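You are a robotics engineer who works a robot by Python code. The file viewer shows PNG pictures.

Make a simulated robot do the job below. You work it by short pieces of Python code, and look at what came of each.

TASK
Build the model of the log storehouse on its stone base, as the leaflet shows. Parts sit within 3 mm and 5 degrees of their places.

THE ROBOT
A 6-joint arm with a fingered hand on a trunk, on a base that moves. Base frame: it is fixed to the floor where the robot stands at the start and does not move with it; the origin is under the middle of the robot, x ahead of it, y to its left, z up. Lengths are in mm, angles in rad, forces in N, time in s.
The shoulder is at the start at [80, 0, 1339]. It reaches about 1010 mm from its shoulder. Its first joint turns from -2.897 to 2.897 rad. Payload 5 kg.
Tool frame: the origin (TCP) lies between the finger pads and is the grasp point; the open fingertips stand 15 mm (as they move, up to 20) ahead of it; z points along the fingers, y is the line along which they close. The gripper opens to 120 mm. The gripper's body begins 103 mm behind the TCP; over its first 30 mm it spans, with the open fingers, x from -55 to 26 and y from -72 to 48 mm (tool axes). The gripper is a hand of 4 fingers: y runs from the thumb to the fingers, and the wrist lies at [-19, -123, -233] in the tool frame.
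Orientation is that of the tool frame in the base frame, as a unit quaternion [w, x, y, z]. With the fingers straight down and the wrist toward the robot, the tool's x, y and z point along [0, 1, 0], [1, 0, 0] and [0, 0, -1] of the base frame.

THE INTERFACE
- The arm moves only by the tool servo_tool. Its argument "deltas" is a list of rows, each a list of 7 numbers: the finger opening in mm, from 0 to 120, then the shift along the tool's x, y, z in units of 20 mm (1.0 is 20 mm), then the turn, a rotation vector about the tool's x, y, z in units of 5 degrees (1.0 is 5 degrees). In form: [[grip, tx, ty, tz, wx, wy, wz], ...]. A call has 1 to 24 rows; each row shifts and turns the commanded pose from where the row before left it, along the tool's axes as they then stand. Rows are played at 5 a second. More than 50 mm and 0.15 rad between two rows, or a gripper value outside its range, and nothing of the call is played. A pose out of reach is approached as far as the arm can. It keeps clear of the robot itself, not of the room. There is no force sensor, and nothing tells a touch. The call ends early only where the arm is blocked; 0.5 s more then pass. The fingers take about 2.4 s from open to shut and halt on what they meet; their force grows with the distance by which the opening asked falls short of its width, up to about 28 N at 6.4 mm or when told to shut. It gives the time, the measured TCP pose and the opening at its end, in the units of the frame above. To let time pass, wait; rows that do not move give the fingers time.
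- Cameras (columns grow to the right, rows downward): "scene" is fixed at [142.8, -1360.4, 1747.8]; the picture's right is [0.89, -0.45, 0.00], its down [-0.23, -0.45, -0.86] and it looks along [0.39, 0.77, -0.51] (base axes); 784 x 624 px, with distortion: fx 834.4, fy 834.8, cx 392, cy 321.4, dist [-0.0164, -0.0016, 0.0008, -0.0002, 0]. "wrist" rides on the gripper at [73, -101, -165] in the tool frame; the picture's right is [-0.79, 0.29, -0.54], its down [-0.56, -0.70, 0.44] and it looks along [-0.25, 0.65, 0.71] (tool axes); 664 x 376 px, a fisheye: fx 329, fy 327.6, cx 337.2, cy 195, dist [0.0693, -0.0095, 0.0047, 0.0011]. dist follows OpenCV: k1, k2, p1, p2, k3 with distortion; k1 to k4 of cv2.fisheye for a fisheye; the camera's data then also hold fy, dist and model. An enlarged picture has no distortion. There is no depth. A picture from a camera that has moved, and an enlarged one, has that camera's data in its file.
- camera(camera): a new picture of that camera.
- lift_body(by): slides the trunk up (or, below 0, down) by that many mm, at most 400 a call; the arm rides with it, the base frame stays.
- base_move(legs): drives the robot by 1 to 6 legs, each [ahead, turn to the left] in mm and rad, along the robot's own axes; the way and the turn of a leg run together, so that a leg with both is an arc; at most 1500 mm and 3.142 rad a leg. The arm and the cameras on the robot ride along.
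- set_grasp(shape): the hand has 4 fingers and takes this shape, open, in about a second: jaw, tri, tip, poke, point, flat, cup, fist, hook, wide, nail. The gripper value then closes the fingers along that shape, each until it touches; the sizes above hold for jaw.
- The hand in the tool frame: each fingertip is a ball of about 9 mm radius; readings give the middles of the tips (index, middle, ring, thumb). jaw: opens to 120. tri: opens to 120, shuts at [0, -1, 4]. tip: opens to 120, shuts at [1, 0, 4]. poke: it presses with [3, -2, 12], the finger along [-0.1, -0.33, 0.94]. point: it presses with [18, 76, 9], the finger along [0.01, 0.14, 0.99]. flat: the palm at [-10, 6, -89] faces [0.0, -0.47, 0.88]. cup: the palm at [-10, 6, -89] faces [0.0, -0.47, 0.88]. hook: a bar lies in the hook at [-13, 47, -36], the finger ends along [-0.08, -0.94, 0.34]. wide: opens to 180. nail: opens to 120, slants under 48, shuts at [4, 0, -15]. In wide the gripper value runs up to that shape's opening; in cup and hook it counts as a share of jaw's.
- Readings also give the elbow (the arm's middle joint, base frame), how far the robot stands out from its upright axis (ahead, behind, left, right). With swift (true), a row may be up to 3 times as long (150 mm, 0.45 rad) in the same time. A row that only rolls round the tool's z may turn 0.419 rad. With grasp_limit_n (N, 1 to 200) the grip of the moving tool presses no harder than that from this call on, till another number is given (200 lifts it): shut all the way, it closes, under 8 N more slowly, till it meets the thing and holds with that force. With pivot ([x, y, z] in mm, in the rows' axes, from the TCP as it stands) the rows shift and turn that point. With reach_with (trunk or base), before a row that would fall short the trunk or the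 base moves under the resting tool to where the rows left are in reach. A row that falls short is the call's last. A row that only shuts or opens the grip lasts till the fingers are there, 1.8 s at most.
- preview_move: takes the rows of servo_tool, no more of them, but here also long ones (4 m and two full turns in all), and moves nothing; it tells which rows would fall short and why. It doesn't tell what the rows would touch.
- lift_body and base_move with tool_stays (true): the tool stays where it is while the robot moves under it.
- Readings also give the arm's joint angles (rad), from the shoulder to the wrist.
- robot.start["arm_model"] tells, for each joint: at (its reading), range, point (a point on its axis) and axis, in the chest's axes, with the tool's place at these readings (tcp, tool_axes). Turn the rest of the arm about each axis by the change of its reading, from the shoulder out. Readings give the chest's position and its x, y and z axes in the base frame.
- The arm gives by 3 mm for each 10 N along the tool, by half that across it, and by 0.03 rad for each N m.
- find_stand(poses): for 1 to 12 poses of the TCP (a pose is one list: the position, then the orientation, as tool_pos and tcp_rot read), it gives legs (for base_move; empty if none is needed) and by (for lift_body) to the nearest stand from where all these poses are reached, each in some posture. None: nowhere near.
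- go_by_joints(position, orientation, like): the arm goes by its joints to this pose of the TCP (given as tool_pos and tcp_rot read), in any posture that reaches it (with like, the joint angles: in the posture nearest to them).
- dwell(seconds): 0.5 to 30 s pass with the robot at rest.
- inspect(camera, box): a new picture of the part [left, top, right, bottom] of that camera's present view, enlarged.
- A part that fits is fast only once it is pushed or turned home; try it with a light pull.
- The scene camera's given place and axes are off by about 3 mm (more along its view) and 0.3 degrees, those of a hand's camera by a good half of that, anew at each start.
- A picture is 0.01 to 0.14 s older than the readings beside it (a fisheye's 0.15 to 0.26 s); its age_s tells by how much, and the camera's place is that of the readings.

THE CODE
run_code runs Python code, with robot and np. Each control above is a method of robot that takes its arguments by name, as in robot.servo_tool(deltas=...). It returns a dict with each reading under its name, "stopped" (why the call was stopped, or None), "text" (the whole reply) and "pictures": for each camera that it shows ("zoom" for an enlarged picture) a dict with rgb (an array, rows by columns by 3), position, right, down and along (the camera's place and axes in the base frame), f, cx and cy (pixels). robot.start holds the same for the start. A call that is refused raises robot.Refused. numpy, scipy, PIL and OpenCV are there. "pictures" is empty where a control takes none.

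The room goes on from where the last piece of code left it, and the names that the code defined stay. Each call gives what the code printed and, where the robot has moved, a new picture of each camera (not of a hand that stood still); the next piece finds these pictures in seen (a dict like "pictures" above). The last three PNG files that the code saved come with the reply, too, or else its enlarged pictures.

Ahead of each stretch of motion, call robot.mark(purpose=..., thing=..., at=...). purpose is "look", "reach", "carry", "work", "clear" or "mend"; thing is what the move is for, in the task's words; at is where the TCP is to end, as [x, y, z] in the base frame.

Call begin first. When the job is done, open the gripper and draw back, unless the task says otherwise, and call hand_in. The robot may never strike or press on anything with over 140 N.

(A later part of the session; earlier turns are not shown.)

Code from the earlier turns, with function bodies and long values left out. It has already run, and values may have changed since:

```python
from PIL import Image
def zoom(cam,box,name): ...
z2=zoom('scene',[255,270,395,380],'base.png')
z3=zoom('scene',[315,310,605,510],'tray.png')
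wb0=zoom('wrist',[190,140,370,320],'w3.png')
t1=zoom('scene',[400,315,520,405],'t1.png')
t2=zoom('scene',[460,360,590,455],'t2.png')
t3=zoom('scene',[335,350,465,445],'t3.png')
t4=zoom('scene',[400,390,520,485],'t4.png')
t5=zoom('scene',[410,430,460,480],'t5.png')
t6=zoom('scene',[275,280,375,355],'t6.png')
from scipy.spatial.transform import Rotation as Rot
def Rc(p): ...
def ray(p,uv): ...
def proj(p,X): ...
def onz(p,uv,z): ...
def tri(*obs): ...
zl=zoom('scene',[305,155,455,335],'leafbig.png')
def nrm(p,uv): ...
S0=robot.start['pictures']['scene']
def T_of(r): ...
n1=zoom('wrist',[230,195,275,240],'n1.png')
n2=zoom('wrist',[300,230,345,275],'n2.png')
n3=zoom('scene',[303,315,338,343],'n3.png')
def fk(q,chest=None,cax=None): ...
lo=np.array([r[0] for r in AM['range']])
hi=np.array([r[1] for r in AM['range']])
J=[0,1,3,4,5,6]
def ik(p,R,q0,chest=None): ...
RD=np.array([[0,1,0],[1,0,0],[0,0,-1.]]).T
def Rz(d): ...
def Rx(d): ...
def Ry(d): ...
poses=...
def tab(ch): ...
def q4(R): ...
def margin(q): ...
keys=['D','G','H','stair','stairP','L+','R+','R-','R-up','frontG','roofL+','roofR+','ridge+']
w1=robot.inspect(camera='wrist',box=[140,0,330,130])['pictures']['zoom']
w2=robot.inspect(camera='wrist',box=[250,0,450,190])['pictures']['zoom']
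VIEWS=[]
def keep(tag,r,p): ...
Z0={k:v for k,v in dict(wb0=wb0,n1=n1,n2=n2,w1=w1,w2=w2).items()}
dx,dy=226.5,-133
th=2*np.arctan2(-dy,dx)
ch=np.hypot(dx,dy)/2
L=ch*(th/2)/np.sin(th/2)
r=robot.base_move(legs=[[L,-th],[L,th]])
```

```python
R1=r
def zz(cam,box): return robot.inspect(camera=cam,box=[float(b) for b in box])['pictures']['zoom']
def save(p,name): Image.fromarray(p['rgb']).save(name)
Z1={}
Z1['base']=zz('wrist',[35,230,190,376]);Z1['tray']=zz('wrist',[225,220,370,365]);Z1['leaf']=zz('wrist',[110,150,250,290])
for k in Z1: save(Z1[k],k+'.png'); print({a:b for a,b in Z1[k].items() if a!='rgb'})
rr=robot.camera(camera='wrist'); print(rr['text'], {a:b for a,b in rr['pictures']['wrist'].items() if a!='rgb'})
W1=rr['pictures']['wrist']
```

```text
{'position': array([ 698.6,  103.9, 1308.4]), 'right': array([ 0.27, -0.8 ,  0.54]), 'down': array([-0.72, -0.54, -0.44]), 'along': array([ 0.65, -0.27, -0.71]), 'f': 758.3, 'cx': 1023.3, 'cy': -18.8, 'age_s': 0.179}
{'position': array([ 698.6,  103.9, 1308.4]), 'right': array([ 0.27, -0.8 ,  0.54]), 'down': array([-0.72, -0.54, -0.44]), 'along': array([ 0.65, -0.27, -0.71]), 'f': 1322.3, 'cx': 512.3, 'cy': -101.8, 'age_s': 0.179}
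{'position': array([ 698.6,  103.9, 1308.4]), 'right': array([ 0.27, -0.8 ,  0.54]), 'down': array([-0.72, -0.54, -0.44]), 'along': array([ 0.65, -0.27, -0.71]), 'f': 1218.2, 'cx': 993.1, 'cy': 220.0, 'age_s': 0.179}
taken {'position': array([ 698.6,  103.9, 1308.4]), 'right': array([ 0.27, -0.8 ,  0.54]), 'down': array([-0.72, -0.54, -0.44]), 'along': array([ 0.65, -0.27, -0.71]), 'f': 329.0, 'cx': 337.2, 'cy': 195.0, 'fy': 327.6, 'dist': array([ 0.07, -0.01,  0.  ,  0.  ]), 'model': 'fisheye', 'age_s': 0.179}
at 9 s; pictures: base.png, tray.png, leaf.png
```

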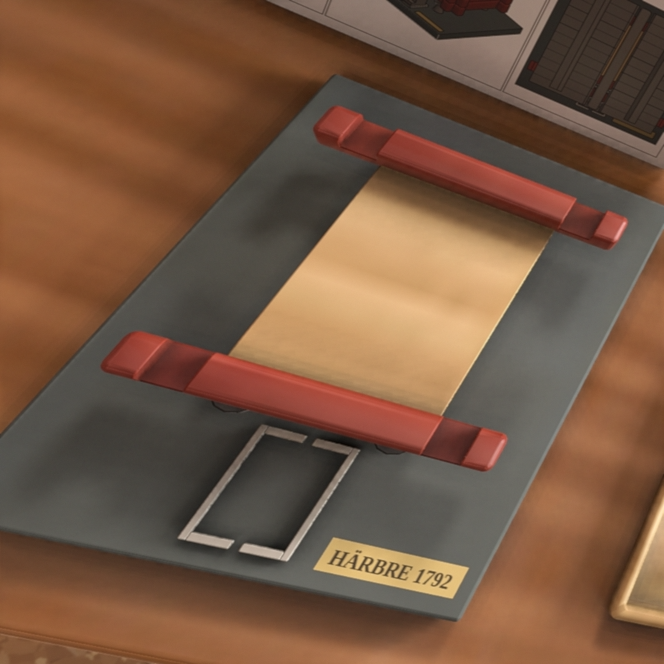

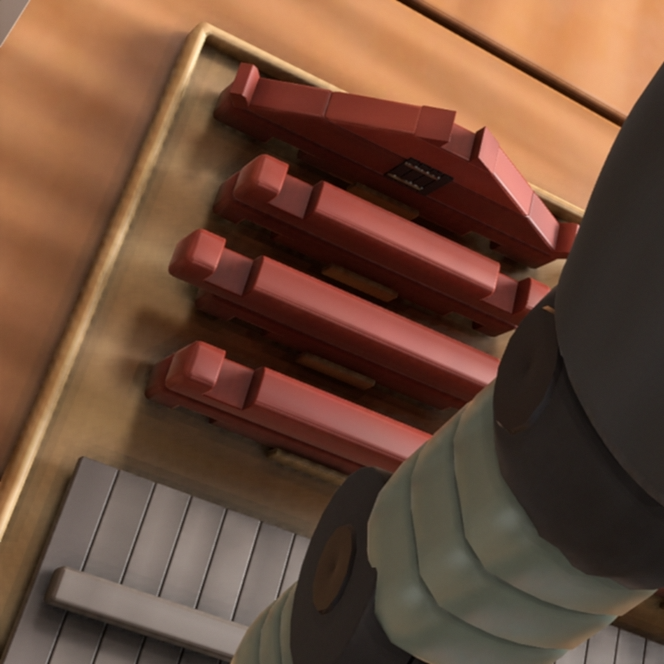

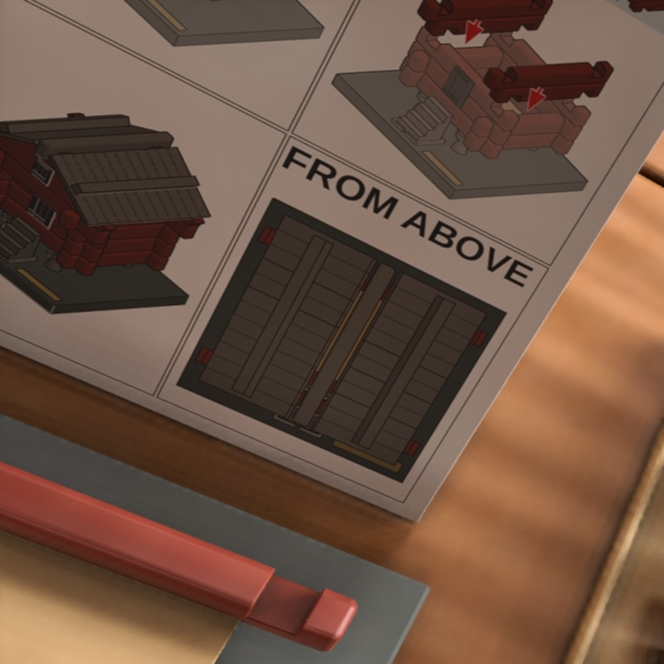

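```python
src=r'''
import numpy as np, cv2
from scipy.spatial.transform import Rotation as Rot
from scipy.optimize import least_squares
from scipy.ndimage import map_coordinates
from PIL import Image
EX,EY,EZ=np.eye(3)
class M:
    def __init__(s): s.e=[]; s.b=[]
    def edge(s,a,b,n1,n2,r=0.,kind=0): s.e.append((*a,*b,*n1,*n2,r,kind))
    def solid(s,lo,hi): s.b.append((np.array(lo,float),np.array(hi,float)))
    def box(s,lo,hi,r=0.,skip=(),solid=True):
        if solid: s.solid(lo,hi)
        c=(lo,hi)
        for ax in range(3):
            i,j=[k for k in range(3) if k!=ax]
            for si in (0,1):
                for sj in (0,1):
                    if (i,si) in skip or (j,sj) in skip: continue
                    a=[0,0,0];a[i]=c[si][i];a[j]=c[sj][j];b=list(a);a[ax]=lo[ax]+r;b[ax]=hi[ax]-r
                    n1=[0,0,0];n1[i]=2*si-1;n2=[0,0,0];n2[j]=2*sj-1
                    s.edge(a,b,n1,n2,r)
    def add(s,o,R=np.eye(3),t=np.zeros(3)):
        for e in o.e:
            e=np.array(e); s.e.append((*(R@e[:3]+t),*(R@e[3:6]+t),*(R@e[6:9]),*(R@e[9:12]),e[12],e[13]))
        for lo,hi in o.b:
            a,b=R@lo+t,R@hi+t; s.b.append((np.minimum(a,b),np.maximum(a,b)))
    def arr(s): return np.array(s.e,float)
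def log(m,u0,u1,z0,z1,ns,up,D,plain=True):
    # length along y, thickness along x; notches on top (up=1) or below (up=-1)
    t=D['t']/2;r=D['r'];re=D['re'];w=D['nw']/2
    zn,zo=(z1,z0) if up>0 else (z0,z1); zf=zn-up*D['nd']
    cuts=[u0]+[x for n in ns for x in (n-w,n+w)]+[u1]
    m.solid([-t,u0,min(zo,zf)],[t,u1,max(zo,zf)])
    for k in range(0,len(cuts),2):
        a,b=cuts[k],cuts[k+1]
        m.solid([-t,a,min(zn,zf)],[t,b,max(zn,zf)])
        for sx in (-1,1): m.edge([sx*t,a+(re if k==0 else 0),zn],[sx*t,b-(re if k==len(cuts)-2 else 0),zn],sx*EX,up*EZ,r)
    for sx in (-1,1):
        if plain: m.edge([sx*t,u0+re,zo],[sx*t,u1-re,zo],sx*EX,-up*EZ,r)
        for u,sy in ((u0,-1),(u1,1)): m.edge([sx*t,u,z0+r],[sx*t,u,z1-r],sx*EX,sy*EY,re)
    for u,sy in ((u0,-1),(u1,1)):
        m.edge([-t+r,u,zn],[t-r,u,zn],sy*EY,up*EZ,re)
        if plain: m.edge([-t+r,u,zo],[t-r,u,zo],sy*EY,-up*EZ,re)
    for n in ns:
        for sx in (-1,1):
            m.edge([sx*t,n-w,zf],[sx*t,n+w,zf],sx*EX,up*EZ)
            for sy in (-1,1): m.edge([sx*t,n+sy*w,zf],[sx*t,n+sy*w,zn-up*r],sx*EX,-sy*EY)
        for sy in (-1,1):
            m.edge([-t,n+sy*w,zf],[t,n+sy*w,zf],-sy*EY,up*EZ,0,1)
            m.edge([-t+r,n+sy*w,zn],[t-r,n+sy*w,zn],-sy*EY,up*EZ)
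def m_wall(D,ext=0):
    m=M();L=D['L']/2;p=D['p']/2;h=D['h'];e=ext*D['ov']
    log(m,-L,L,0,h,[-p,p],-1,D,plain=False)
    log(m,-L,L+e,h,2*h,[-p,p+e],1,D,plain=False)
    if ext:
        for sx in (-1,1): m.edge([sx*D['t']/2,L+2,h],[sx*D['t']/2,L+e-D['re'],h],sx*EX,-EZ,D['r'])
    return m
def m_base(D):
    m=M();L=D['L']/2;p=D['p']/2;h=D['h']
    for sx in (-1,1):
        o=M();log(o,-L,L,D['zs'],D['zs']+h,[-p,p],1,D);m.add(o,t=np.array([sx*D['px']/2,0,0]))
    m.box([D['sx0'],-D['sy'],-D['sh']],[D['sx1'],D['sy'],0],D['sr'])
    a=D['px']/2-D['t']/2
    m.box([-a,-D['fy'],D['fz']-D['ft']],[a,D['fy'],D['fz']],0,skip=[(0,0),(0,1)])
    m.box([D['lx0'],D['ly0'],0],[D['lx1'],D['ly1'],0.2],0,skip=[(2,0)],solid=False)
    for k in range(len(m.e)-8,len(m.e)): pass
    for sy in (-1,1):
        y0,y1=sorted([sy*D['ky'],sy*(D['ky']+D['kw'])])
        m.box([D['kx0']-D['kw'],y0,0],[D['kx1']+D['kw'],y1,D['kh']],0.4,skip=[(2,0)])
        y0,y1=sorted([sy*3,sy*D['ky']])
        m.box([D['kx0']-D['kw'],y0,0],[D['kx0'],y1,D['kh']],0.4,skip=[(2,0),(1,0),(1,1)])
        m.box([D['kx1'],y0,0],[D['kx1']+D['kw'],y1,D['kh']],0.4,skip=[(2,0),(1,0),(1,1)])
    return m
def Rc(p):
    u,s,vt=np.linalg.svd(np.array([p['right'],p['down'],p['along']],float)); return u@vt
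def cam(p,d=None):
    # returns R (world->cam), C ; d = correction in camera axes (mm, deg)
    if '_R' not in p: p['_R']=Rc(p)
    R=p['_R'];C=np.array(p['position'],float)
    if d is not None:
        C=C+R.T@d[:3]; R=Rot.from_rotvec(np.radians(d[3:6])).as_matrix().T@R
    return R,C
def pj(p,RC,X):
    c=(X-RC[1])@RC[0].T
    return np.c_[c[:,0]/c[:,2]*p['f']+p['cx'],c[:,1]/c[:,2]*p['f']+p['cy']],c[:,2]
def pts(E,idx,s,Cl):
    e=E[idx];P=e[:,:3]+(e[:,3:6]-e[:,:3])*s[:,None];n1=e[:,6:9];n2=e[:,9:12];r=e[:,12:13]
    d=e[:,3:6]-e[:,:3];d=d/np.maximum(np.linalg.norm(d,axis=1,keepdims=True),1e-9)
    ax=P-r*(n1+n2)/(1+np.sum(n1*n2,1,keepdims=True))
    v=Cl-ax;v/=np.linalg.norm(v,axis=1,keepdims=True)
    mm=np.cross(d,v);mm/=np.maximum(np.linalg.norm(mm,axis=1,keepdims=True),1e-9)
    mm*=np.sign(np.sum(mm*(n1+n2),1,keepdims=True)+1e-12)
    f1=np.sum(v*n1,1);f2=np.sum(v*n2,1)
    ok=np.where(e[:,13]==1,(f1>.05)&(f2>.05),np.where(r[:,0]>0.6,f1*f2<0,(f1>0)|(f2>0)))
    return ax+r*mm,d,ok
def hit(X,C,boxes,shrink):
    # segment X->C against boxes
    d=C-X;d=np.where(np.abs(d)<1e-9,1e-9,d);out=np.zeros(len(X),bool);L=np.linalg.norm(d,axis=1)
    for lo,hi in boxes:
        sh=np.minimum(shrink,(hi-lo)*.3)
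        a=(lo+sh-X)/d;b=(hi-sh-X)/d
        t0=np.minimum(a,b).max(1);t1=np.maximum(a,b).min(1)
        out|=(t0<t1)&(t1*L>0.3)&(t0<1)
    return out
def samples(p,RC,obj,others=(),step=1.5):
    m,R,t=obj;E=m.arr();Ln=np.linalg.norm(E[:,3:6]-E[:,:3],axis=1)
    idx=[];s=[]
    for i,l in enumerate(Ln):
        if l<2.5: continue
        n=int(np.clip((l-2)/step,1,24));idx+=[i]*n;s+=list((1+(np.arange(n)+.5)*(l-2)/n)/l)
    idx=np.array(idx);s=np.array(s);Cl=R.T@(RC[1]-t)
    X,d,ok=pts(E,idx,s,Cl);ok&=~hit(X,Cl,m.b,np.full(3,1.0))
    Xw=X@R.T+t
    for m2,R2,t2 in others: ok&=~hit((Xw-t2)@R2,R2.T@(RC[1]-t2),m2.b,np.full(3,-0.6))
    uv,z=pj(p,RC,Xw);uv2,_=pj(p,RC,Xw+d@R.T);tg=uv2-uv;ln=np.linalg.norm(tg,axis=1);tg/=np.maximum(ln,1e-9)[:,None]
    Hh,Ww=p['rgb'].shape[:2]
    ok&=(z>20)&(uv[:,0]>6)&(uv[:,0]<Ww-7)&(uv[:,1]>6)&(uv[:,1]<Hh-7)&(ln*z/p['f']>.25)
    if 'mask' in p:
        ok&=~p['mask'][np.clip(uv[:,1].round().astype(int),0,Hh-1),np.clip(uv[:,0].round().astype(int),0,Ww-1)]
    return idx[ok],s[ok],uv[ok],tg[ok],z[ok]
def search(p,uv,tg,z,win,thr=2.0):
    if '_im' not in p: p['_im']=cv2.GaussianBlur(p['rgb'].astype(np.float32),(0,0),0.9)
    im=p['_im'];n=np.c_[-tg[:,1],tg[:,0]]
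    wp=np.maximum(win*p['f']/z,2.5);K=int(np.ceil(wp.max()))+2
    o=np.arange(-K,K+.01,.5);ta=np.arange(-3,3.1,1.5)
    P=uv[:,None,None,:]+o[None,:,None,None]*n[:,None,None,:]+ta[None,None,:,None]*tg[:,None,None,:]
    pr=np.stack([map_coordinates(im[...,c],[P[...,1],P[...,0]],order=1,mode='nearest').mean(2) for c in range(3)],-1)
    g=np.linalg.norm(pr[:,2:]-pr[:,:-2],axis=2);oo=o[1:-1]
    pk=np.zeros_like(g,bool);pk[:,1:-1]=(g[:,1:-1]>=g[:,2:])&(g[:,1:-1]>g[:,:-2])
    sc=np.where(pk&(np.abs(oo)[None]<=wp[:,None]),np.sqrt(g)*np.exp(-.5*(oo[None]/wp[:,None])**2),0)
    k=np.clip(sc.argmax(1),1,g.shape[1]-2);i=np.arange(len(k))
    a,b,c=g[i,k-1],g[i,k],g[i,k+1];den=a-2*b+c
    dd=oo[k]+.5*np.clip(.5*(a-c)/np.where(np.abs(den)<1e-6,-1e-6,den),-1,1)
    ok=(sc.max(1)>0)&(b>thr)
    return uv+dd[:,None]*n,n,ok,b
def fit(x0,sig,build,pics,wins=(3,2,1.2,.8,.6),fs=0.25,verbose=True,extra=None,step=1.5):
    # x0,sig: dicts name->array ; build(x)->(objs dict name->(m,R,t) or per-picture function, camfun(pic)->RC)
    keys=list(sig);x={k:np.array(v,float) for k,v in x0.items()}
    sg=np.concatenate([np.broadcast_to(np.array(sig[k],float),np.shape(x[k])).ravel() for k in keys]);free=sg>0
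    v0=np.concatenate([x[k].ravel() for k in keys])
    def unpack(u):
        v=v0.copy();v[free]+=u*sg[free];y=dict(x);i=0
        for k in keys:
            n=x[k].size;y[k]=v[i:i+n].reshape(x[k].shape);i+=n
        return {k:(float(a) if np.ndim(a)==0 else a) for k,a in y.items()}
    u=np.zeros(free.sum())
    for win in wins:
        objs,cf=build(unpack(u));obs=[]
        for pi,(p,names) in enumerate(pics):
            RC=cf(p);O=objs(p) if callable(objs) else objs
            for nm in names:
                idx,s,uv,tg,z=samples(p,RC,O[nm],[O[k] for k in O if k!=nm],step)
                if not len(idx): continue
                q,n,ok,gm=search(p,uv,tg,z,win)
                if not ok.any(): continue
                cnt=np.bincount(idx[ok])[idx[ok]]
                sd=np.sqrt(0.08**2+(0.6*z[ok]/p['f'])**2)
                obs.append((pi,nm,idx[ok],s[ok],q[ok],n[ok],np.minimum(1,np.sqrt(gm[ok]/8))/np.sqrt(np.maximum(cnt/3,1))/sd))
        def raw(u):
            y=unpack(u);objs,cf=build(y);out=[];Es={};RCs={};Os={}
            for pi,nm,idx,s,q,n,w in obs:
                p=pics[pi][0]
                if pi not in RCs: RCs[pi]=cf(p);Os[pi]=objs(p) if callable(objs) else objs
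                RC=RCs[pi];m,R,t=Os[pi][nm]
                if not hasattr(m,'_E'): m._E=m.arr()
                X,_,_=pts(m._E,idx,s,R.T@(RC[1]-t));uv,z=pj(p,RC,X@R.T+t)
                out.append(np.sum((uv-q)*n,1)*z/p['f'])
            return out,y
        wt=np.concatenate([o[6] for o in obs]);f_=max(fs,win/4)
        for it in range(2):
            o_,y=raw(u);r0=np.concatenate(o_);e0=np.array(extra(y)) if extra else np.zeros(0)
            Jm=np.empty((len(r0),len(u)));Je=np.empty((len(e0),len(u)))
            for j in range(len(u)):
                du=u.copy();du[j]+=1e-3;o_,y=raw(du);Jm[:,j]=(np.concatenate(o_)-r0)/1e-3
                if extra: Je[:,j]=(np.array(extra(y))-e0)/1e-3
            dl=np.zeros(len(u))
            for k in range(12):
                w=wt/np.sqrt(1+((r0+Jm@dl)/f_)**2)
                A=(Jm*w[:,None]).T@(Jm*w[:,None])+np.eye(len(u))+Je.T@Je
                dl=-np.linalg.solve(A,(Jm*w[:,None]).T@(r0*w)+u+Je.T@e0)
            u=u+dl
            if np.abs(dl).max()<.05: break
    o_,y=raw(u);sd=np.zeros(len(sg));sd[free]=np.sqrt(np.diag(np.linalg.inv(A)))*sg[free]
    if verbose:
        i=0
        for k in keys:
            n=x[k].size;print(' ',k,np.round(y[k],2),'+-',np.round(sd[i:i+n],2));i+=n
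        print('  res:',' '.join(f"{pics[o[0]][0].get('tag',o[0])}/{o[1]}:{len(r)}:{np.median(np.abs(r)):.2f}" for o,r in zip(obs,o_)))
    return y
def overlay(p,RC,O,name=None,names=None,gain=1.0):
    im=(255*np.clip(p['rgb']/255.*gain,0,1)).astype(np.uint8).copy()
    cols=[(0,255,0),(0,255,255),(255,255,0),(255,0,255)]
    for i,nm in enumerate(names or O):
        idx,s,uv,tg,z=samples(p,RC,O[nm],[O[k] for k in O if k!=nm])
        for a in uv: cv2.circle(im,(int(round(a[0]*16)),int(round(a[1]*16))),12,cols[i%4],-1,cv2.LINE_AA,4)
    if name: Image.fromarray(im).save(name)
    return im
def pose(v):
    # x,y,z,yaw,(pitch about y, roll about x) degrees
    v=np.r_[v,0,0][:6]
    return Rot.from_euler('ZYX',v[3:6],degrees=True).as_matrix(),np.array(v[:3],float)
def unpose(R,t): return np.r_[t,Rot.from_matrix(R).as_euler('ZYX',degrees=True)]
'''
open('ef.py','w').write(src); exec(src)
D=dict(t=15.3,r=3.,re=2.,nw=17.3,nd=12.,L=155.,p=111.4,px=111.4,h=24.,ov=20.,zs=24.,sx0=-115.,sx1=92.,sy=100.,sh=14.,sr=1.,fy=45.,fz=32.,ft=4.,lx0=-108.,lx1=-95.,ly0=-92.,ly1=-32.,ky=17.5,kw=3.,kh=3.,kx0=-103.,kx1=-66.)
t6['tag']='S';z2['tag']='S'
for k,p in Z0.items(): p['tag']='W0'
for k,p in Z1.items(): p['tag']='W1'
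X=dict(D,base=np.array([755,164,766,4.6]),dS=np.array([0,0,0,0,-0.2,0.]),dW=np.zeros(6))
O={'base':(m_base(X),*pose(X['base']))}
overlay(z2,cam(z2,X['dS']),O,'o1.png');overlay(wb0,cam(wb0),O,'o2.png');overlay(Z1['base'],cam(Z1['base']),O,'o3.png');
```

```text
at 9 s; pictures: o1.png, o2.png, o3.png
```

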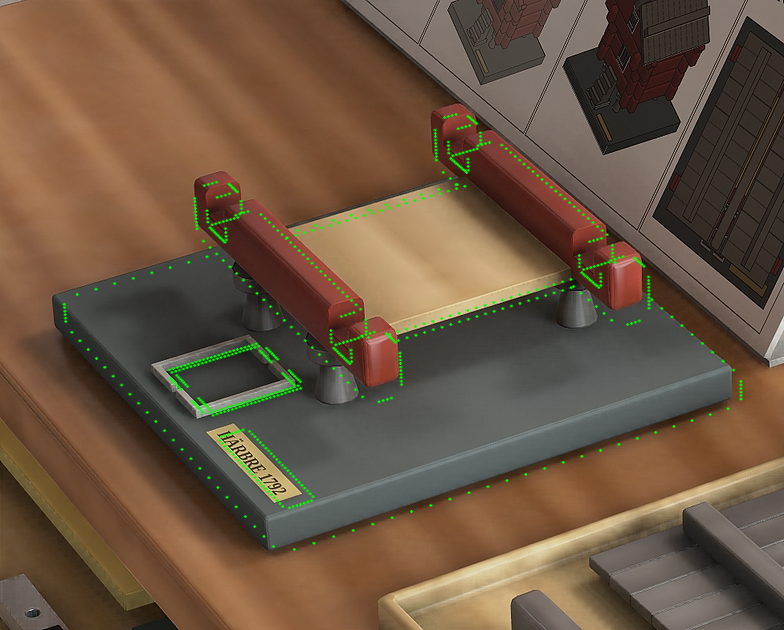

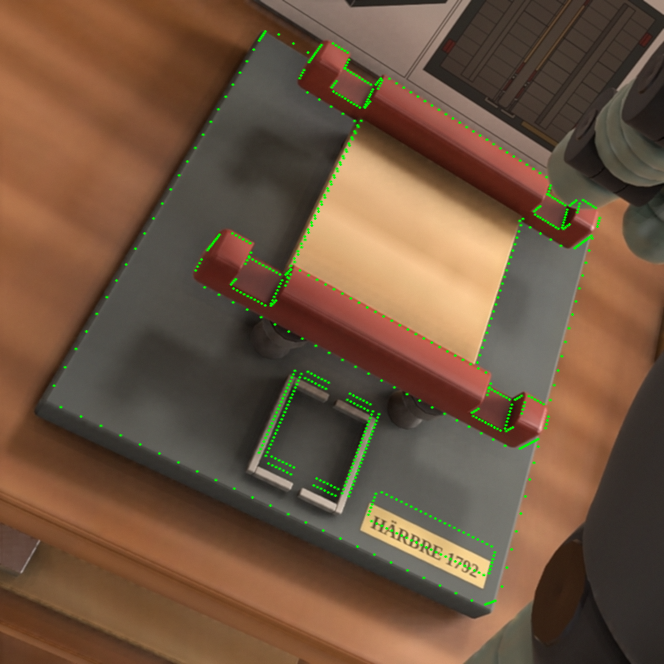

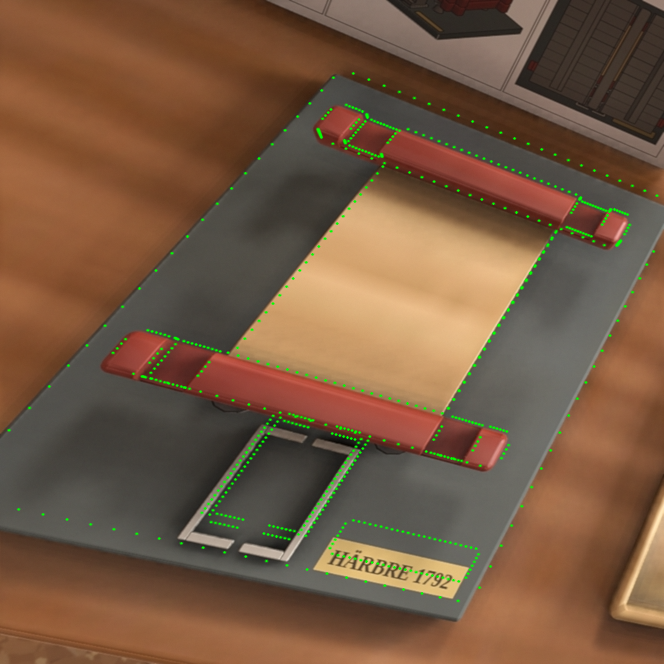

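```python
b1=Z1['base']
PT={'sFL':[(z2,(53,297)),(wb0,(37,410))],'sFR':[(z2,(267,517)),(wb0,(490,612)),(b1,(457,620))],'sBL':[(wb0,(263,32)),(b1,(335,74))],
'kFL':[(z2,(152,366)),(wb0,(248,470)),(b1,(178,540))],'kFR':[(z2,(196,410)),(wb0,(340,512)),(b1,(289,561))],'kBL':[(z2,(247,336)),(wb0,(291,376)),(b1,(263,425))],'kBR':[(z2,(295,378)),(wb0,(376,418)),(b1,(360,450))],
'lFL':[(z2,(207,432)),(wb0,(360,537)),(b1,(313,569))],'lFR':[(z2,(273,505)),(wb0,(483,589)),(b1,(457,600))],'lBR':[(z2,(302,495)),(wb0,(490,559)),(b1,(469,568))],'lBL':[(z2,(233,423)),(wb0,(372,503)),(b1,(332,537))],
'n1':[(n2,(270,371)),(n3,(288,299))],'n2':[(n2,(347,409)),(n3,(342,355))],
'leafTR':[(zl,(630,207)),(w2,(622,249))],'leafBL':[(zl,(147,381)),(w1,(68,361))],'leafBR':[(zl,(434,621)),(Z1['leaf'],(415,521))],
'abTL':[(zl,(421,408)),(w2,(272,425)),(Z1['leaf'],(273,197))],'abTR':[(zl,(492,461)),(w2,(393,513)),(Z1['leaf'],(506,312))],
'Dnotch':[(t1,(537,83)),(Z1['tray'],(456,110))]}
for p in (n3,zl,t1,t2,t3,t4,t5,z3): p['tag']='S'
sS=np.array([3,3,5,.3,.3,.3]);sW=np.array([1.8,1.8,2.5,.17,.17,.17])
def ba(u):
    dS=u[:6]*sS;dW=u[6:12]*sW;out=[u[:12]]
    for i,(k,ob) in enumerate(PT.items()):
        Xp=u[12+3*i:15+3*i]
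        for p,uv in ob:
            q,z=pj(p,cam(p,dS if p['tag']=='S' else dW),Xp[None]);out.append((q[0]-uv)*z[0]/p['f']/0.6)
    return np.concatenate(out)
u0=np.r_[np.zeros(12),np.concatenate([tri(*ob)[0] for ob in PT.values()])]
s=least_squares(ba,u0,loss='soft_l1');print(s.x[:6]*sS,s.x[6:12]*sW,np.sqrt(np.mean(s.fun[12:]**2))*.6)
PX={k:s.x[12+3*i:15+3*i] for i,k in enumerate(PT)}
Rb,_=pose([0,0,0,4.7])
org=PX['n1']/2+PX['n2']/2+Rb@np.array([55.7+7.65,55.7,0]);org[2]=PX['lFL'][2]
print(org)
for k in PX: print(k,PX[k],Rb.T@(PX[k]-org))
```

```text
[ -1.11   2.12 -12.42  -0.03  -0.14   0.39] [-0.18 -0.88  0.05 -0.04  0.13  0.08] 0.53140951015247
[754.34 165.36 767.58]
sFL [624.69 254.73 766.44] [-121.89   99.7    -1.14]
sFR [642.84  57.02 766.91] [-120.    -98.84   -0.67]
sBL [835.99 270.71 765.64] [90.01 98.31 -1.94]
kFL [641.51 176.45 770.93] [-111.54   20.3     3.35]
kFR [645.31 135.32 771.44] [-111.12  -21.01    3.87]
kBL [685.12 179.53 771.16] [-67.83  19.79   3.58]
kBR [688.7  138.68 772.04] [-67.6  -21.21   4.47]
lFL [644.57 123.91 767.58] [-112.8   -32.32    0.  ]
lFR [649.15  63.14 767.16] [-113.21  -93.26   -0.42]
lBR [661.4   65.04 767.29] [-100.84  -92.37   -0.28]
lBL [656.52 124.98 768.28] [-100.79  -32.23    0.7 ]
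n1 [695.   113.18 805.81] [-63.41 -47.14  38.23]
n2 [696.53  96.13 805.56] [-63.29 -64.26  37.99]
leafTR [1024.61  102.27 1014.32] [264.19 -85.02 246.74]
leafBL [845.4  509.35 753.29] [118.95 335.37 -14.28]
leafBR [875.65  90.81 754.62] [114.79 -84.24 -12.96]
abTL [922.58 197.69 852.25] [170.32  18.43  84.68]
abTR [928.75 107.67 852.37] [169.1  -71.78  84.79]
Dnotch [1004.71  -85.94  833.69] [ 228.94 -270.97   66.11]
at 9 s; pictures: none, as the robot has not moved
```

```python
X.update(base=np.r_[org,4.7],dS=s.x[:6]*sS,dW=s.x[6:12]*sW,sx0=-121.,sx1=90.,sy=99.5,lx0=-113.,lx1=-100.8,ly0=-93.,ly1=-32.3,kx0=-108.3,kx1=-70.7,ky=17.6,kh=3.7,zs=26.,fz=33.,dW0=np.zeros(6))
def camf(x):
    def f(p):
        if p['tag']=='S': return cam(p,x['dS'])
        return cam(p,x['dW']+x.get('d'+p['tag'],0))
    return f
def build(x): return {'base':(m_base(x),*pose(x['base']))},camf(x)
dims=dict(t=1,r=.7,re=.7,nw=1,nd=1,L=3,p=2,px=2,h=2,zs=3,sx0=3,sx1=3,sy=2,sh=2,sr=.5,fy=2,fz=3,ft=1,lx0=2,lx1=2,ly0=2,ly1=2,ky=1,kw=.5,kh=1,kx0=2,kx1=2)
sig=dict(base=[5,5,5,1],dS=sS*1.5,dW=sW,dW0=[1,1,1,.1,.1,.1],**dims)
pics=[(p,['base']) for p in (z2,t6,n3,wb0,Z0['a'],Z0['b'],Z0['c'],Z0['d'],Z1['base'],Z1['leaf'])]
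import time;t_=time.time()
X=fit(X,sig,build,pics,wins=(2.5,1.5,1,.7,.6));print(time.time()-t_)
O,cf=build(X)
overlay(t6,cf(t6),O,'o1.png');overlay(Z0['d'],cf(Z0['d']),O,'o2.png');overlay(b1,cf(b1),O,'o3.png');
```

```text
base [754.16 162.88 768.12   4.44] +- [1.92 1.77 2.17 0.11]
  dS [ -3.52   0.02 -10.08  -0.11  -0.05   0.44] +- [3.09 2.01 4.28 0.02 0.09 0.06]
  dW [-0.21 -0.82  0.73 -0.1   0.21 -0.06] +- [1.64 1.63 2.09 0.08 0.07 0.08]
  dW0 [ 0.52  0.44  0.21 -0.    0.06  0.11] +- [0.7  0.63 0.43 0.05 0.06 0.04]
  t 15.62 +- [0.05]
  r 3.3 +- [0.08]
  re 2.82 +- [0.14]
  nw 17.47 +- [0.05]
  nd 11.3 +- [0.06]
  L 153.12 +- [0.4]
  p 110.07 +- [0.28]
  px 110.05 +- [0.28]
  h 23.54 +- [0.1]
  zs 25.87 +- [0.11]
  sx0 -120.1 +- [0.31]
  sx1 89.64 +- [0.26]
  sy 99.94 +- [0.26]
  sh 15.7 +- [0.16]
  sr 1.67 +- [0.21]
  fy 44.87 +- [0.12]
  fz 32.1 +- [0.12]
  ft -0.0 +- [0.09]
  lx0 -112.2 +- [0.29]
  lx1 -100.16 +- [0.26]
  ly0 -91.98 +- [0.25]
  ly1 -31.79 +- [0.1]
  ky 18.15 +- [0.05]
  kw 2.75 +- [0.03]
  kh 3.93 +- [0.07]
  kx0 -108.12 +- [0.27]
  kx1 -69.94 +- [0.18]
  res: S/base:684:0.10 S/base:628:0.08 S/base:207:0.05 W0/base:711:0.10 W0/base:240:0.12 W0/base:262:0.05 W0/base:245:0.06 W0/base:400:0.05 W1/base:679:0.19 W1/base:120:0.14
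6.314860820770264
at 9 s; pictures: o1.png, o2.png, o3.png
```

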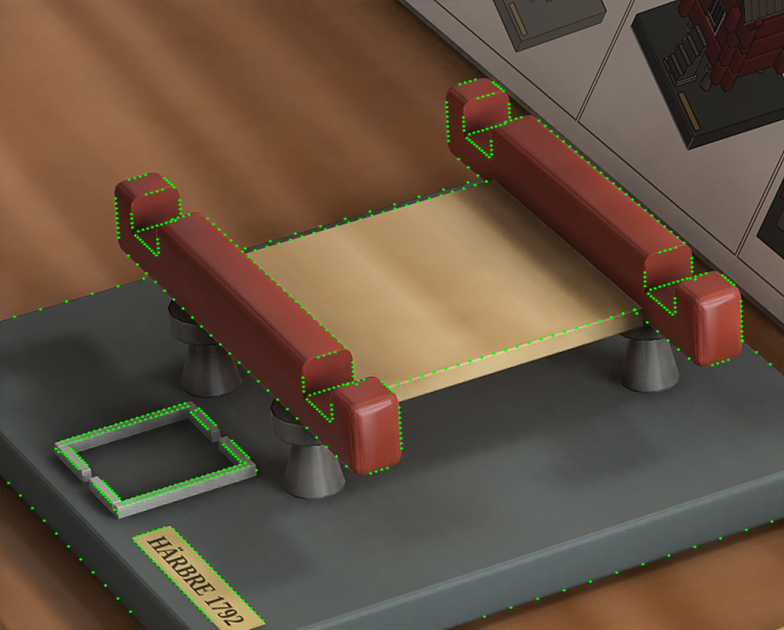

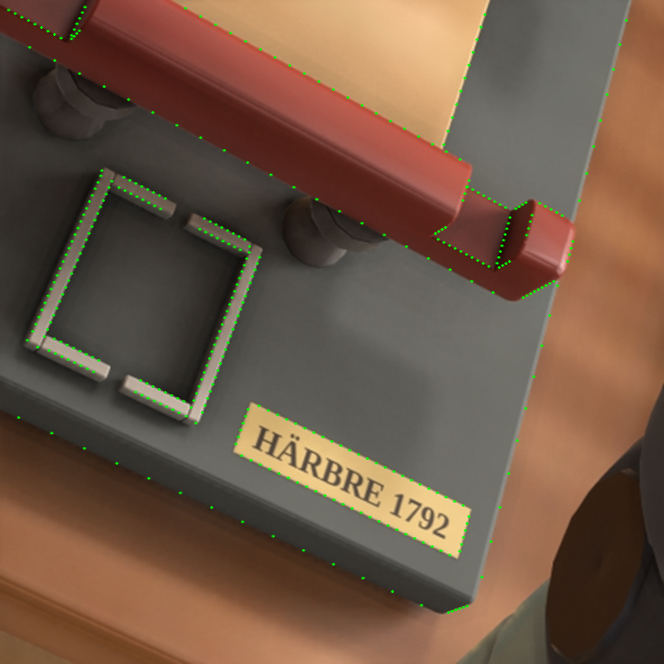

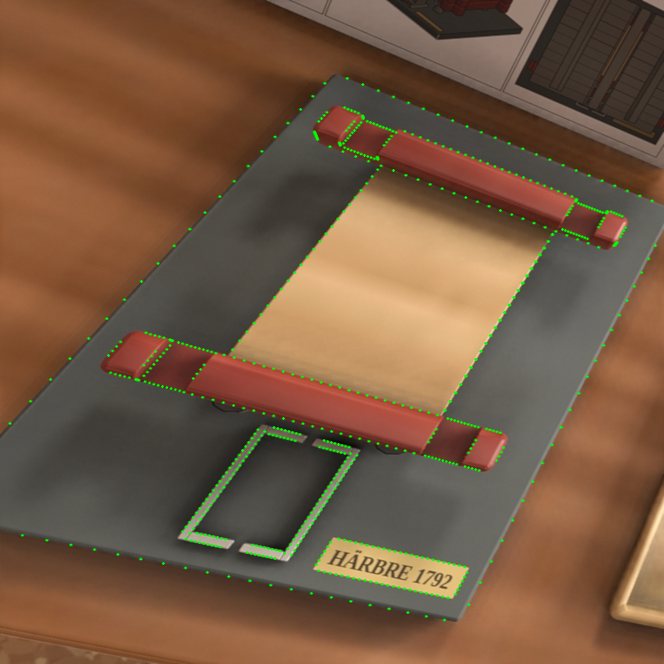

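```python
def ray2(p,uv,x=None):
    R,C=camf(x or X)(p);d=R.T@np.array([(uv[0]-p['cx'])/p['f'],(uv[1]-p['cy'])/p['f'],1]);return C,d/np.linalg.norm(d)
def onz2(p,uv,z):
    o,d=ray2(p,uv);return o+d*(z-o[2])/d[2]
def onpl(p,uv,P,n):
    o,d=ray2(p,uv);return o+d*((P-o)@n)/(d@n)
def tri2(*obs):
    A=np.zeros((3,3));b=np.zeros(3);rs=[]
    for p,uv in obs:
        o,d=ray2(p,uv);Mx=np.eye(3)-np.outer(d,d);A+=Mx;b+=Mx@o;rs.append((o,Mx))
    Y=np.linalg.solve(A,b); return Y,np.array([np.linalg.norm(Mx@(Y-o)) for o,Mx in rs])
tr=Z1['tray']
print('A notch',tri2((t1,(92,239)),(tr,(206,393))), tri2((t1,(121,262)),(tr,(244,410))))
print('B notch',tri2((t1,(169,180)),(tr,(208,281))), tri2((t1,(198,202)),(tr,(243,295))))
print('C notch',tri2((t1,(295,168)),(tr,(269,205))), tri2((t1,(326,191)),(tr,(304,219))))
zf=756+36
for nm,p,a,b in [('A',t1,(92,239),(320,424)),('B',t1,(169,180),(444,400)),('C',t1,(295,168),(530,345)),('E',t2,(81,250),(335,456)),('F',t2,(161,195),(469,440)),('G',t2,(277,173),(536,370))]:
    a=onz2(p,a,zf);b=onz2(p,b,zf);print(nm,a,b,np.linalg.norm(a-b),np.degrees(np.arctan2(b[0]-a[0],a[1]-b[1])))
for uv in [(328,548),(516,466),(187,410)]: print(onz2(t5,uv,756))
a=onz2(t5,(187,410),756);print(onpl(t5,(190,188),a,np.array([0.087,-1,0])))
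```

```text
A notch (array([861.4 , -45.28, 791.99]), array([0.39, 0.39])) (array([862.51, -62.3 , 792.21]), array([0.03, 0.03]))
B notch (array([900.16, -27.1 , 793.35]), array([0.12, 0.12])) (array([902.18, -43.  , 792.9 ]), array([0.04, 0.04]))
C notch (array([942.19, -37.98, 791.74]), array([0.06, 0.06])) (array([944.44, -54.81, 791.42]), array([0.13, 0.13]))
A [860.94 -45.39 792.  ] [ 872.52 -172.35  792.  ] 127.48370084535571 5.21189221940156
B [901.09 -25.26 792.  ] [ 913.52 -179.02  792.  ] 154.26510249092235 4.621820236836677
C [942.04 -38.32 792.  ] [ 953.97 -165.31  792.  ] 127.55302930950725 5.366861985718163
E [ 879.54 -254.14  792.  ] [ 891.24 -381.81  792.  ] 128.2088154533506 5.236639372553239
F [ 919.36 -240.15  792.  ] [ 932.22 -394.42  792.  ] 154.80656047485772 4.767556901590976
G [ 960.32 -247.44  792.  ] [ 971.72 -375.16  792.  ] 128.2262695309547 5.101323599010717
[ 714.24 -375.02  756.  ]
[ 746.86 -372.17  756.  ]
[ 710.91 -339.42  756.  ]
[ 710.96 -339.42  796.96]
at 9 s; pictures: none, as the robot has not moved
```

```python
def m_stair(D):
    m=M();w=D['sw']/2;d=D['sd'];h=D['st']/4   # back at +x, low step at -x
    for k in range(4):
        x0=-d/2+k*d/4
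        m.solid([x0,-w,k*h],[d/2,w,(k+1)*h]);x1=x0+d/4
        m.edge([x0,-w,(k+1)*h],[x0,w,(k+1)*h],-EX,EZ,0.0)
        m.edge([x0,-w,k*h],[x0,w,k*h],-EX,EZ,0,1)
        for sy in (-1,1):
            m.edge([x0,sy*w,k*h],[x0,sy*w,(k+1)*h],-EX,sy*EY,0.5)
            m.edge([x0,sy*w,(k+1)*h],[x1,sy*w,(k+1)*h],sy*EY,EZ,0.5)
    m.edge([d/2,-w,4*h],[d/2,w,4*h],EX,EZ,.5)
    for sy in (-1,1):
        m.edge([d/2,sy*w,0],[d/2,sy*w,4*h],EX,sy*EY,.5); m.edge([-d/2,sy*w,0],[d/2,sy*w,0],-EZ,sy*EY,.5)
    return m
R5=Rz(5)
X.update(ov=26.5,zt=756.,sw=32.8,sd=35.8,st=41.,ft=4.)
for k,a in dict(A=[860.94,-45.39],B=[901.09,-25.26],C=[942.04,-38.32],E=[879.54,-254.14],F=[919.36,-240.15],G=[960.32,-247.44]).items():
    c=np.r_[a,0]+R5@np.array([7.8,-63.75-(26.5 if k=='B' else 0),0]);X['p'+k]=np.array([c[0],c[1],5.])
X['pS']=np.r_[(np.array([746.86,-372.17])+[710.91,-339.42])/2,95.2]
def trayobjs(x,names):
    O={};w0=m_wall(x);w1_=m_wall(x,1)
    for k in names:
        v=x['p'+k]
        if k in 'ACEG': O[k]=(w0,*pose([v[0],v[1],x['zt'],v[2]]))
        if k=='B': O[k]=(w1_,*pose([v[0],v[1],x['zt'],v[2]]))
        if k=='F': O[k]=(w1_,*pose([v[0],v[1],x['zt'],v[2]+180]))
        if k=='S': O[k]=(m_stair(x),*pose([v[0],v[1],x['zt'],v[2]]))
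    return O
def build(x): return {'base':(m_base(x),*pose(x['base'])),**trayobjs(x,'ABCEFGS')},camf(x)
def polymask(p,*polys):
    mk=np.zeros(p['rgb'].shape[:2],np.uint8)
    for q in polys: cv2.fillPoly(mk,[np.array(q,np.int32)],1)
    p['mask']=mk>0
polymask(tr,[(664,40),(590,170),(545,290),(490,370),(400,455),(350,460),(290,560),(220,664),(664,664)])
polymask(Z0['b'],[(500,280),(640,130),(664,130),(664,460),(640,400),(540,400)]);polymask(wb0,[(540,170),(664,20),(664,664),(450,664),(570,480),(664,340),(620,230),(560,215)])
picsB=[(p,['base']) for p in (z2,t6,n3,wb0,Z0['a'],Z0['b'],Z0['c'],Z0['d'],Z1['base'],Z1['leaf'])]
pics=picsB+[(t1,list('ABC')),(t2,list('EFG')),(tr,list('ABC')),(t5,['S'])]
X0=dict(X,dS=np.zeros(6),dW=np.zeros(6),dW0=np.zeros(6))
def priorcam(x): return np.r_[x['dS']/(sS*1.3),x['dW']/sW,x['dW0']/np.array([1,1,1,.1,.1,.1])]
dims.update(ft=.01)
sig=dict(base=[5,5,5,1],dS=sS*10,dW=sW*10,dW0=[10,10,10,1,1,1],zt=3,ov=1,sw=1,sd=1,st=1,**{'p'+k:[3,3,1] for k in 'ABCEFGS'},**dict(dims,p=0,px=0,sy=0))
X.update(p=110.,px=110.,sy=100.)
t_=time.time();X=fit(X,sig,build,pics,wins=(1.5,1,.7,.6),extra=priorcam);print(time.time()-t_)
O,cf=build(X)
overlay(t1,cf(t1),O,'o1.png',gain=1.3);overlay(t2,cf(t2),O,'o2.png',gain=1.3);overlay(tr,cf(tr),O,'o3.png',gain=1.3);
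```

```text
base [753.68 161.86 768.21   4.51] +- [1.12 0.94 1.52 0.09]
  dS [-2.03  0.86 -9.71 -0.1  -0.1   0.37] +- [2.33 1.47 1.22 0.02 0.08 0.05]
  dW [ 0.66  0.55  0.99 -0.04  0.16 -0.05] +- [1.13 1.16 1.39 0.07 0.05 0.07]
  dW0 [ 0.71  0.23  0.08 -0.03  0.06  0.06] +- [0.4  0.52 0.25 0.04 0.04 0.03]
  zt 756.07 +- [1.53]
  ov 24.99 +- [0.08]
  sw 32.92 +- [0.05]
  sd 36.53 +- [0.15]
  st 40.6 +- [0.15]
  pA [ 874.13 -107.45    5.22] +- [0.97 0.95 0.1 ]
  pB [ 915.82 -113.72    5.16] +- [0.97 0.96 0.1 ]
  pC [ 955.72 -100.05    5.19] +- [0.97 0.98 0.1 ]
  pE [ 893.08 -316.57    5.22] +- [0.97 0.95 0.1 ]
  pF [ 932.98 -302.94    5.24] +- [0.97 0.97 0.1 ]
  pG [ 974.68 -309.19    5.19] +- [0.97 0.98 0.1 ]
  pS [ 729.73 -355.59   94.55] +- [0.98 0.95 0.17]
  t 15.69 +- [0.03]
  r 3.47 +- [0.06]
  re 2.83 +- [0.1]
  nw 17.35 +- [0.03]
  nd 11.36 +- [0.03]
  L 153.04 +- [0.1]
  p 110.0 +- [0.]
  px 110.0 +- [0.]
  h 23.75 +- [0.03]
  zs 25.72 +- [0.07]
  sx0 -120.12 +- [0.07]
  sx1 89.75 +- [0.1]
  sy 100.0 +- [0.]
  sh 15.7 +- [0.15]
  sr 1.94 +- [0.17]
  fy 44.88 +- [0.04]
  fz 32.08 +- [0.08]
  ft 4.0 +- [0.01]
  lx0 -112.15 +- [0.06]
  lx1 -100.1 +- [0.06]
  ly0 -91.93 +- [0.09]
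  ly1 -31.78 +- [0.06]
  ky 18.14 +- [0.03]
  kw 2.75 +- [0.03]
  kh 3.9 +- [0.07]
  kx0 -108.06 +- [0.04]
  kx1 -69.89 +- [0.04]
  res: S/base:623:0.11 S/base:565:0.09 S/base:193:0.05 W0/base:671:0.09 W0/base:231:0.15 W0/base:226:0.05 W0/base:244:0.05 W0/base:396:0.05 W1/base:671:0.19 W1/base:118:0.16 S/A:214:0.09 S/B:175:0.07 S/C:152:0.05 S/E:224:0.07 S/F:165:0.07 S/G:150:0.05 W1/A:128:0.21 W1/B:142:0.14 W1/C:217:0.17 S/S:293:0.16
10.622286558151245
at 9 s; pictures: o1.png, o2.png, o3.png
```

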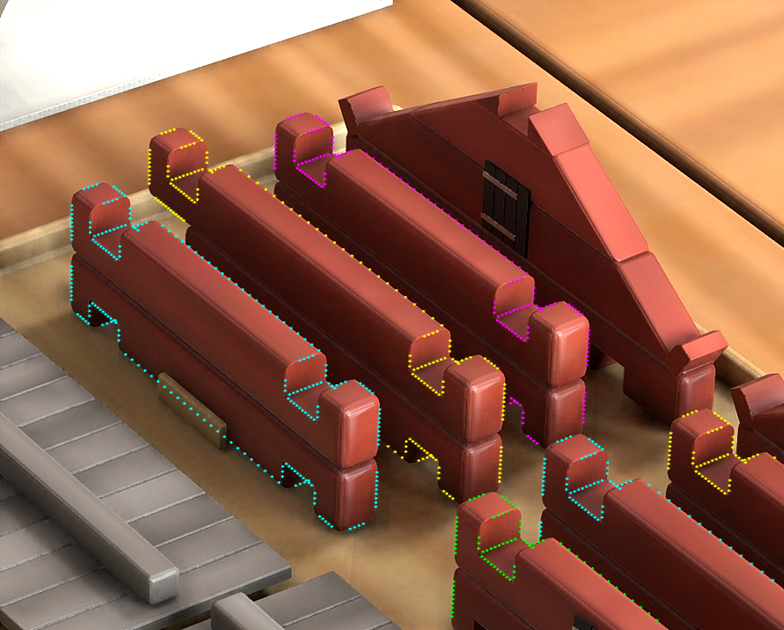

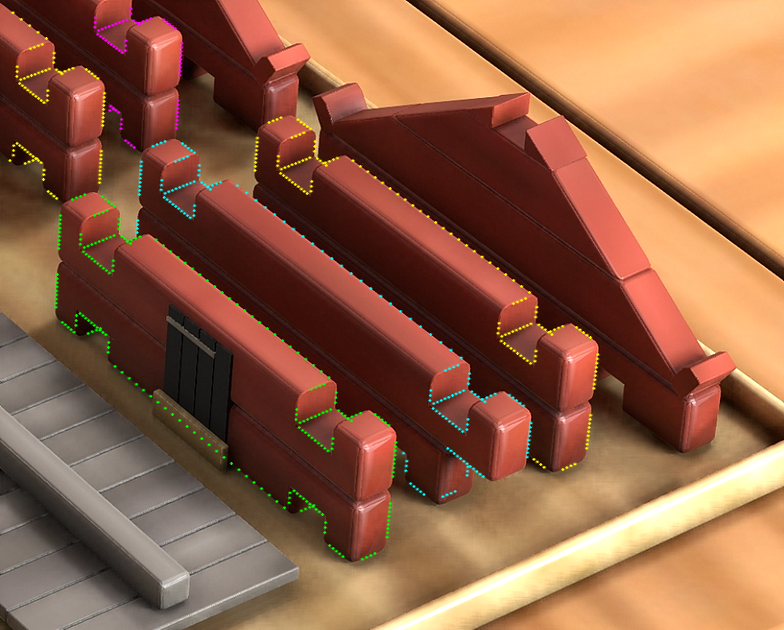

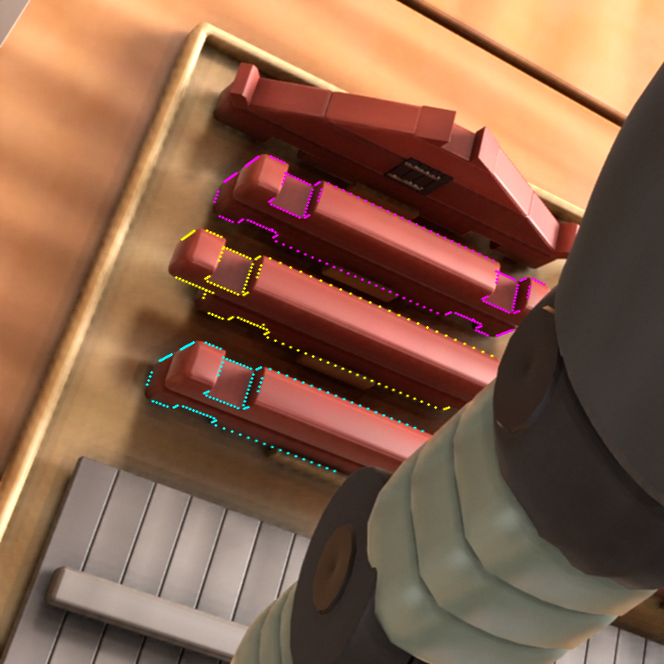

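```python
f1=zz('scene',[515,405,560,441]);f1['tag']='S'
f2=zz('wrist',[250,260,300,310]);f2['tag']='W1'
overlay(f1,cf(f1),O,'o1.png',gain=1.6);overlay(f2,cf(f2),O,'o2.png',gain=1.6);overlay(t5,cf(t5),O,'o3.png',gain=1.3);
```

```text
at 9 s; pictures: o1.png, o2.png, o3.png
```

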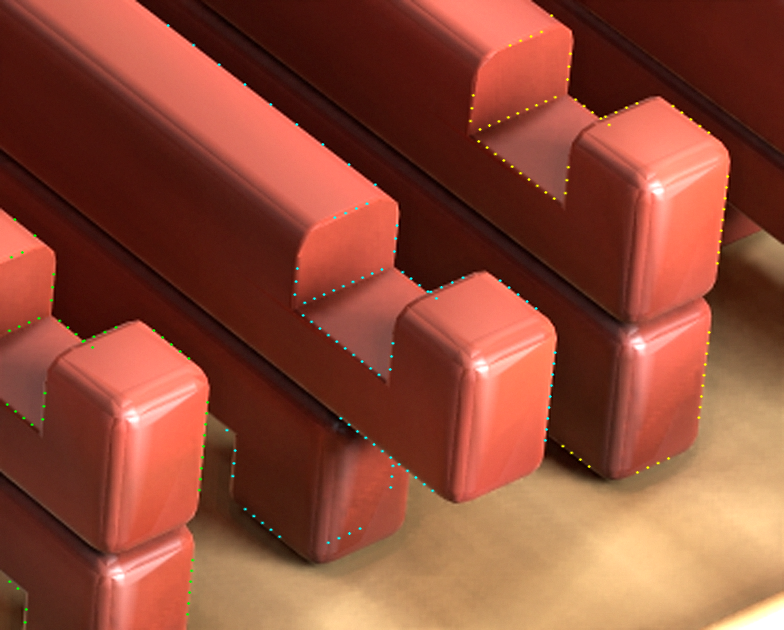

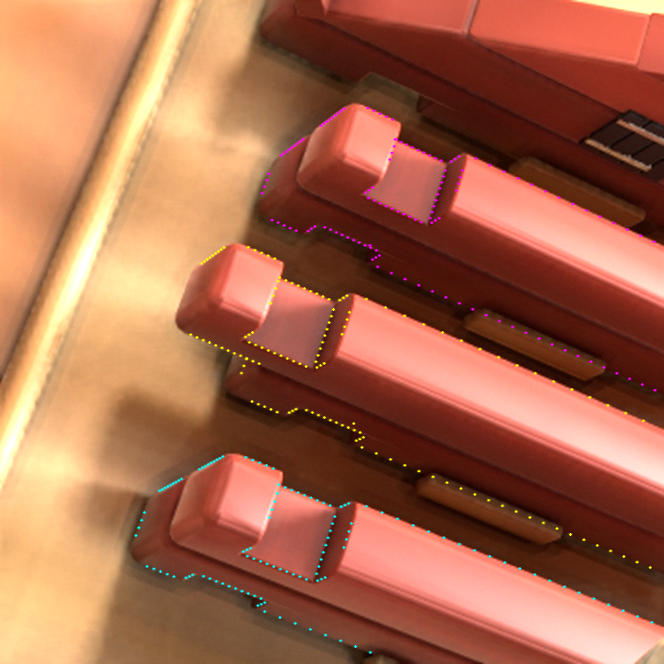

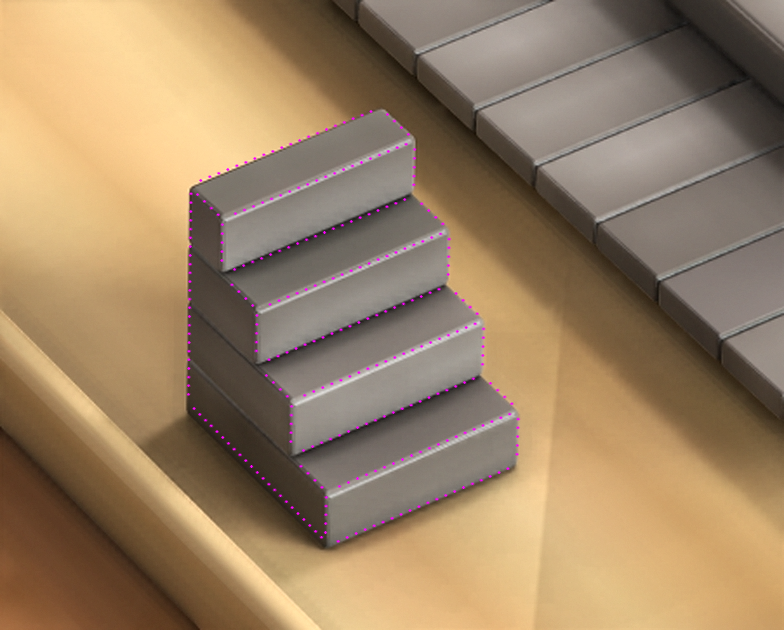

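```python
R5=Rz(5.2);nx=R5[:,0];ny=R5[:,1]
oD=np.r_[X['pC'][:2],X['zt']]+nx*41
print('gable D tri',R5.T@(tri2((t1,(537,83)),(tr,(456,110)))[0]-oD),R5.T@(tri2((t1,(499,94)),(tr,(447,143)))[0]-oD),R5.T@(tri2((t1,(530,117)),(tr,(473,160)))[0]-oD))
g1=zz('scene',[505,365,550,401]);g2=zz('scene',[550,395,595,431]);g3=zz('scene',[370,380,440,436])
for p in (g1,g2,g3): p['tag']='S'
for p,n in ((g1,'o1.png'),(g2,'o2.png'),(g3,'o3.png')): Image.fromarray((255*np.clip(p['rgb']/255.,0,1)**.7).astype(np.uint8)).save(n)
oS=np.r_[X['pS'][:2],X['zt']]
for z in (760,764,768):
    print(z,'rim',[R5.T@(onz2(p,uv,z)-oS) for p,uv in [(t5,(0,310)),(t5,(355,629))]],'roof',[R5.T@(onz2(t4,uv,z)-oS) for uv in [(466,502),(716,393),(94,159),(333,64)]])
print(tri2((t3,(364,65)),(tr,(82,457))))
```

```text
gable D tri [ 8.09  7.9  77.91] [-8.19  8.05 78.4 ] [-8.11 -7.35 76.8 ]
760 rim [array([-30.22,  46.54,   3.93]), array([-26.07, -38.42,   3.93])] roof [array([ 54.47, -46.44,   3.93]), array([142.22, -47.24,   3.93]), array([ 54.99, 139.41,   3.93]), array([143.73, 139.77,   3.93])]
764 rim [array([-32.85,  42.5 ,   7.93]), array([-28.71, -42.11,   7.93])] roof [array([ 51.5 , -50.1 ,   7.93]), array([138.9 , -50.9 ,   7.93]), array([ 52.01, 135.01,   7.93]), array([140.4 , 135.36,   7.93])]
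768 rim [array([-35.48,  38.47,  11.93]), array([-31.36, -45.8 ,  11.93])] roof [array([ 48.53, -53.76,  11.93]), array([135.57, -54.55,  11.93]), array([ 49.04, 130.6 ,  11.93]), array([137.07, 130.95,  11.93])]
(array([828.72, -18.94, 766.41]), array([0.64, 0.64]))
at 9 s; pictures: o1.png, o2.png, o3.png
```

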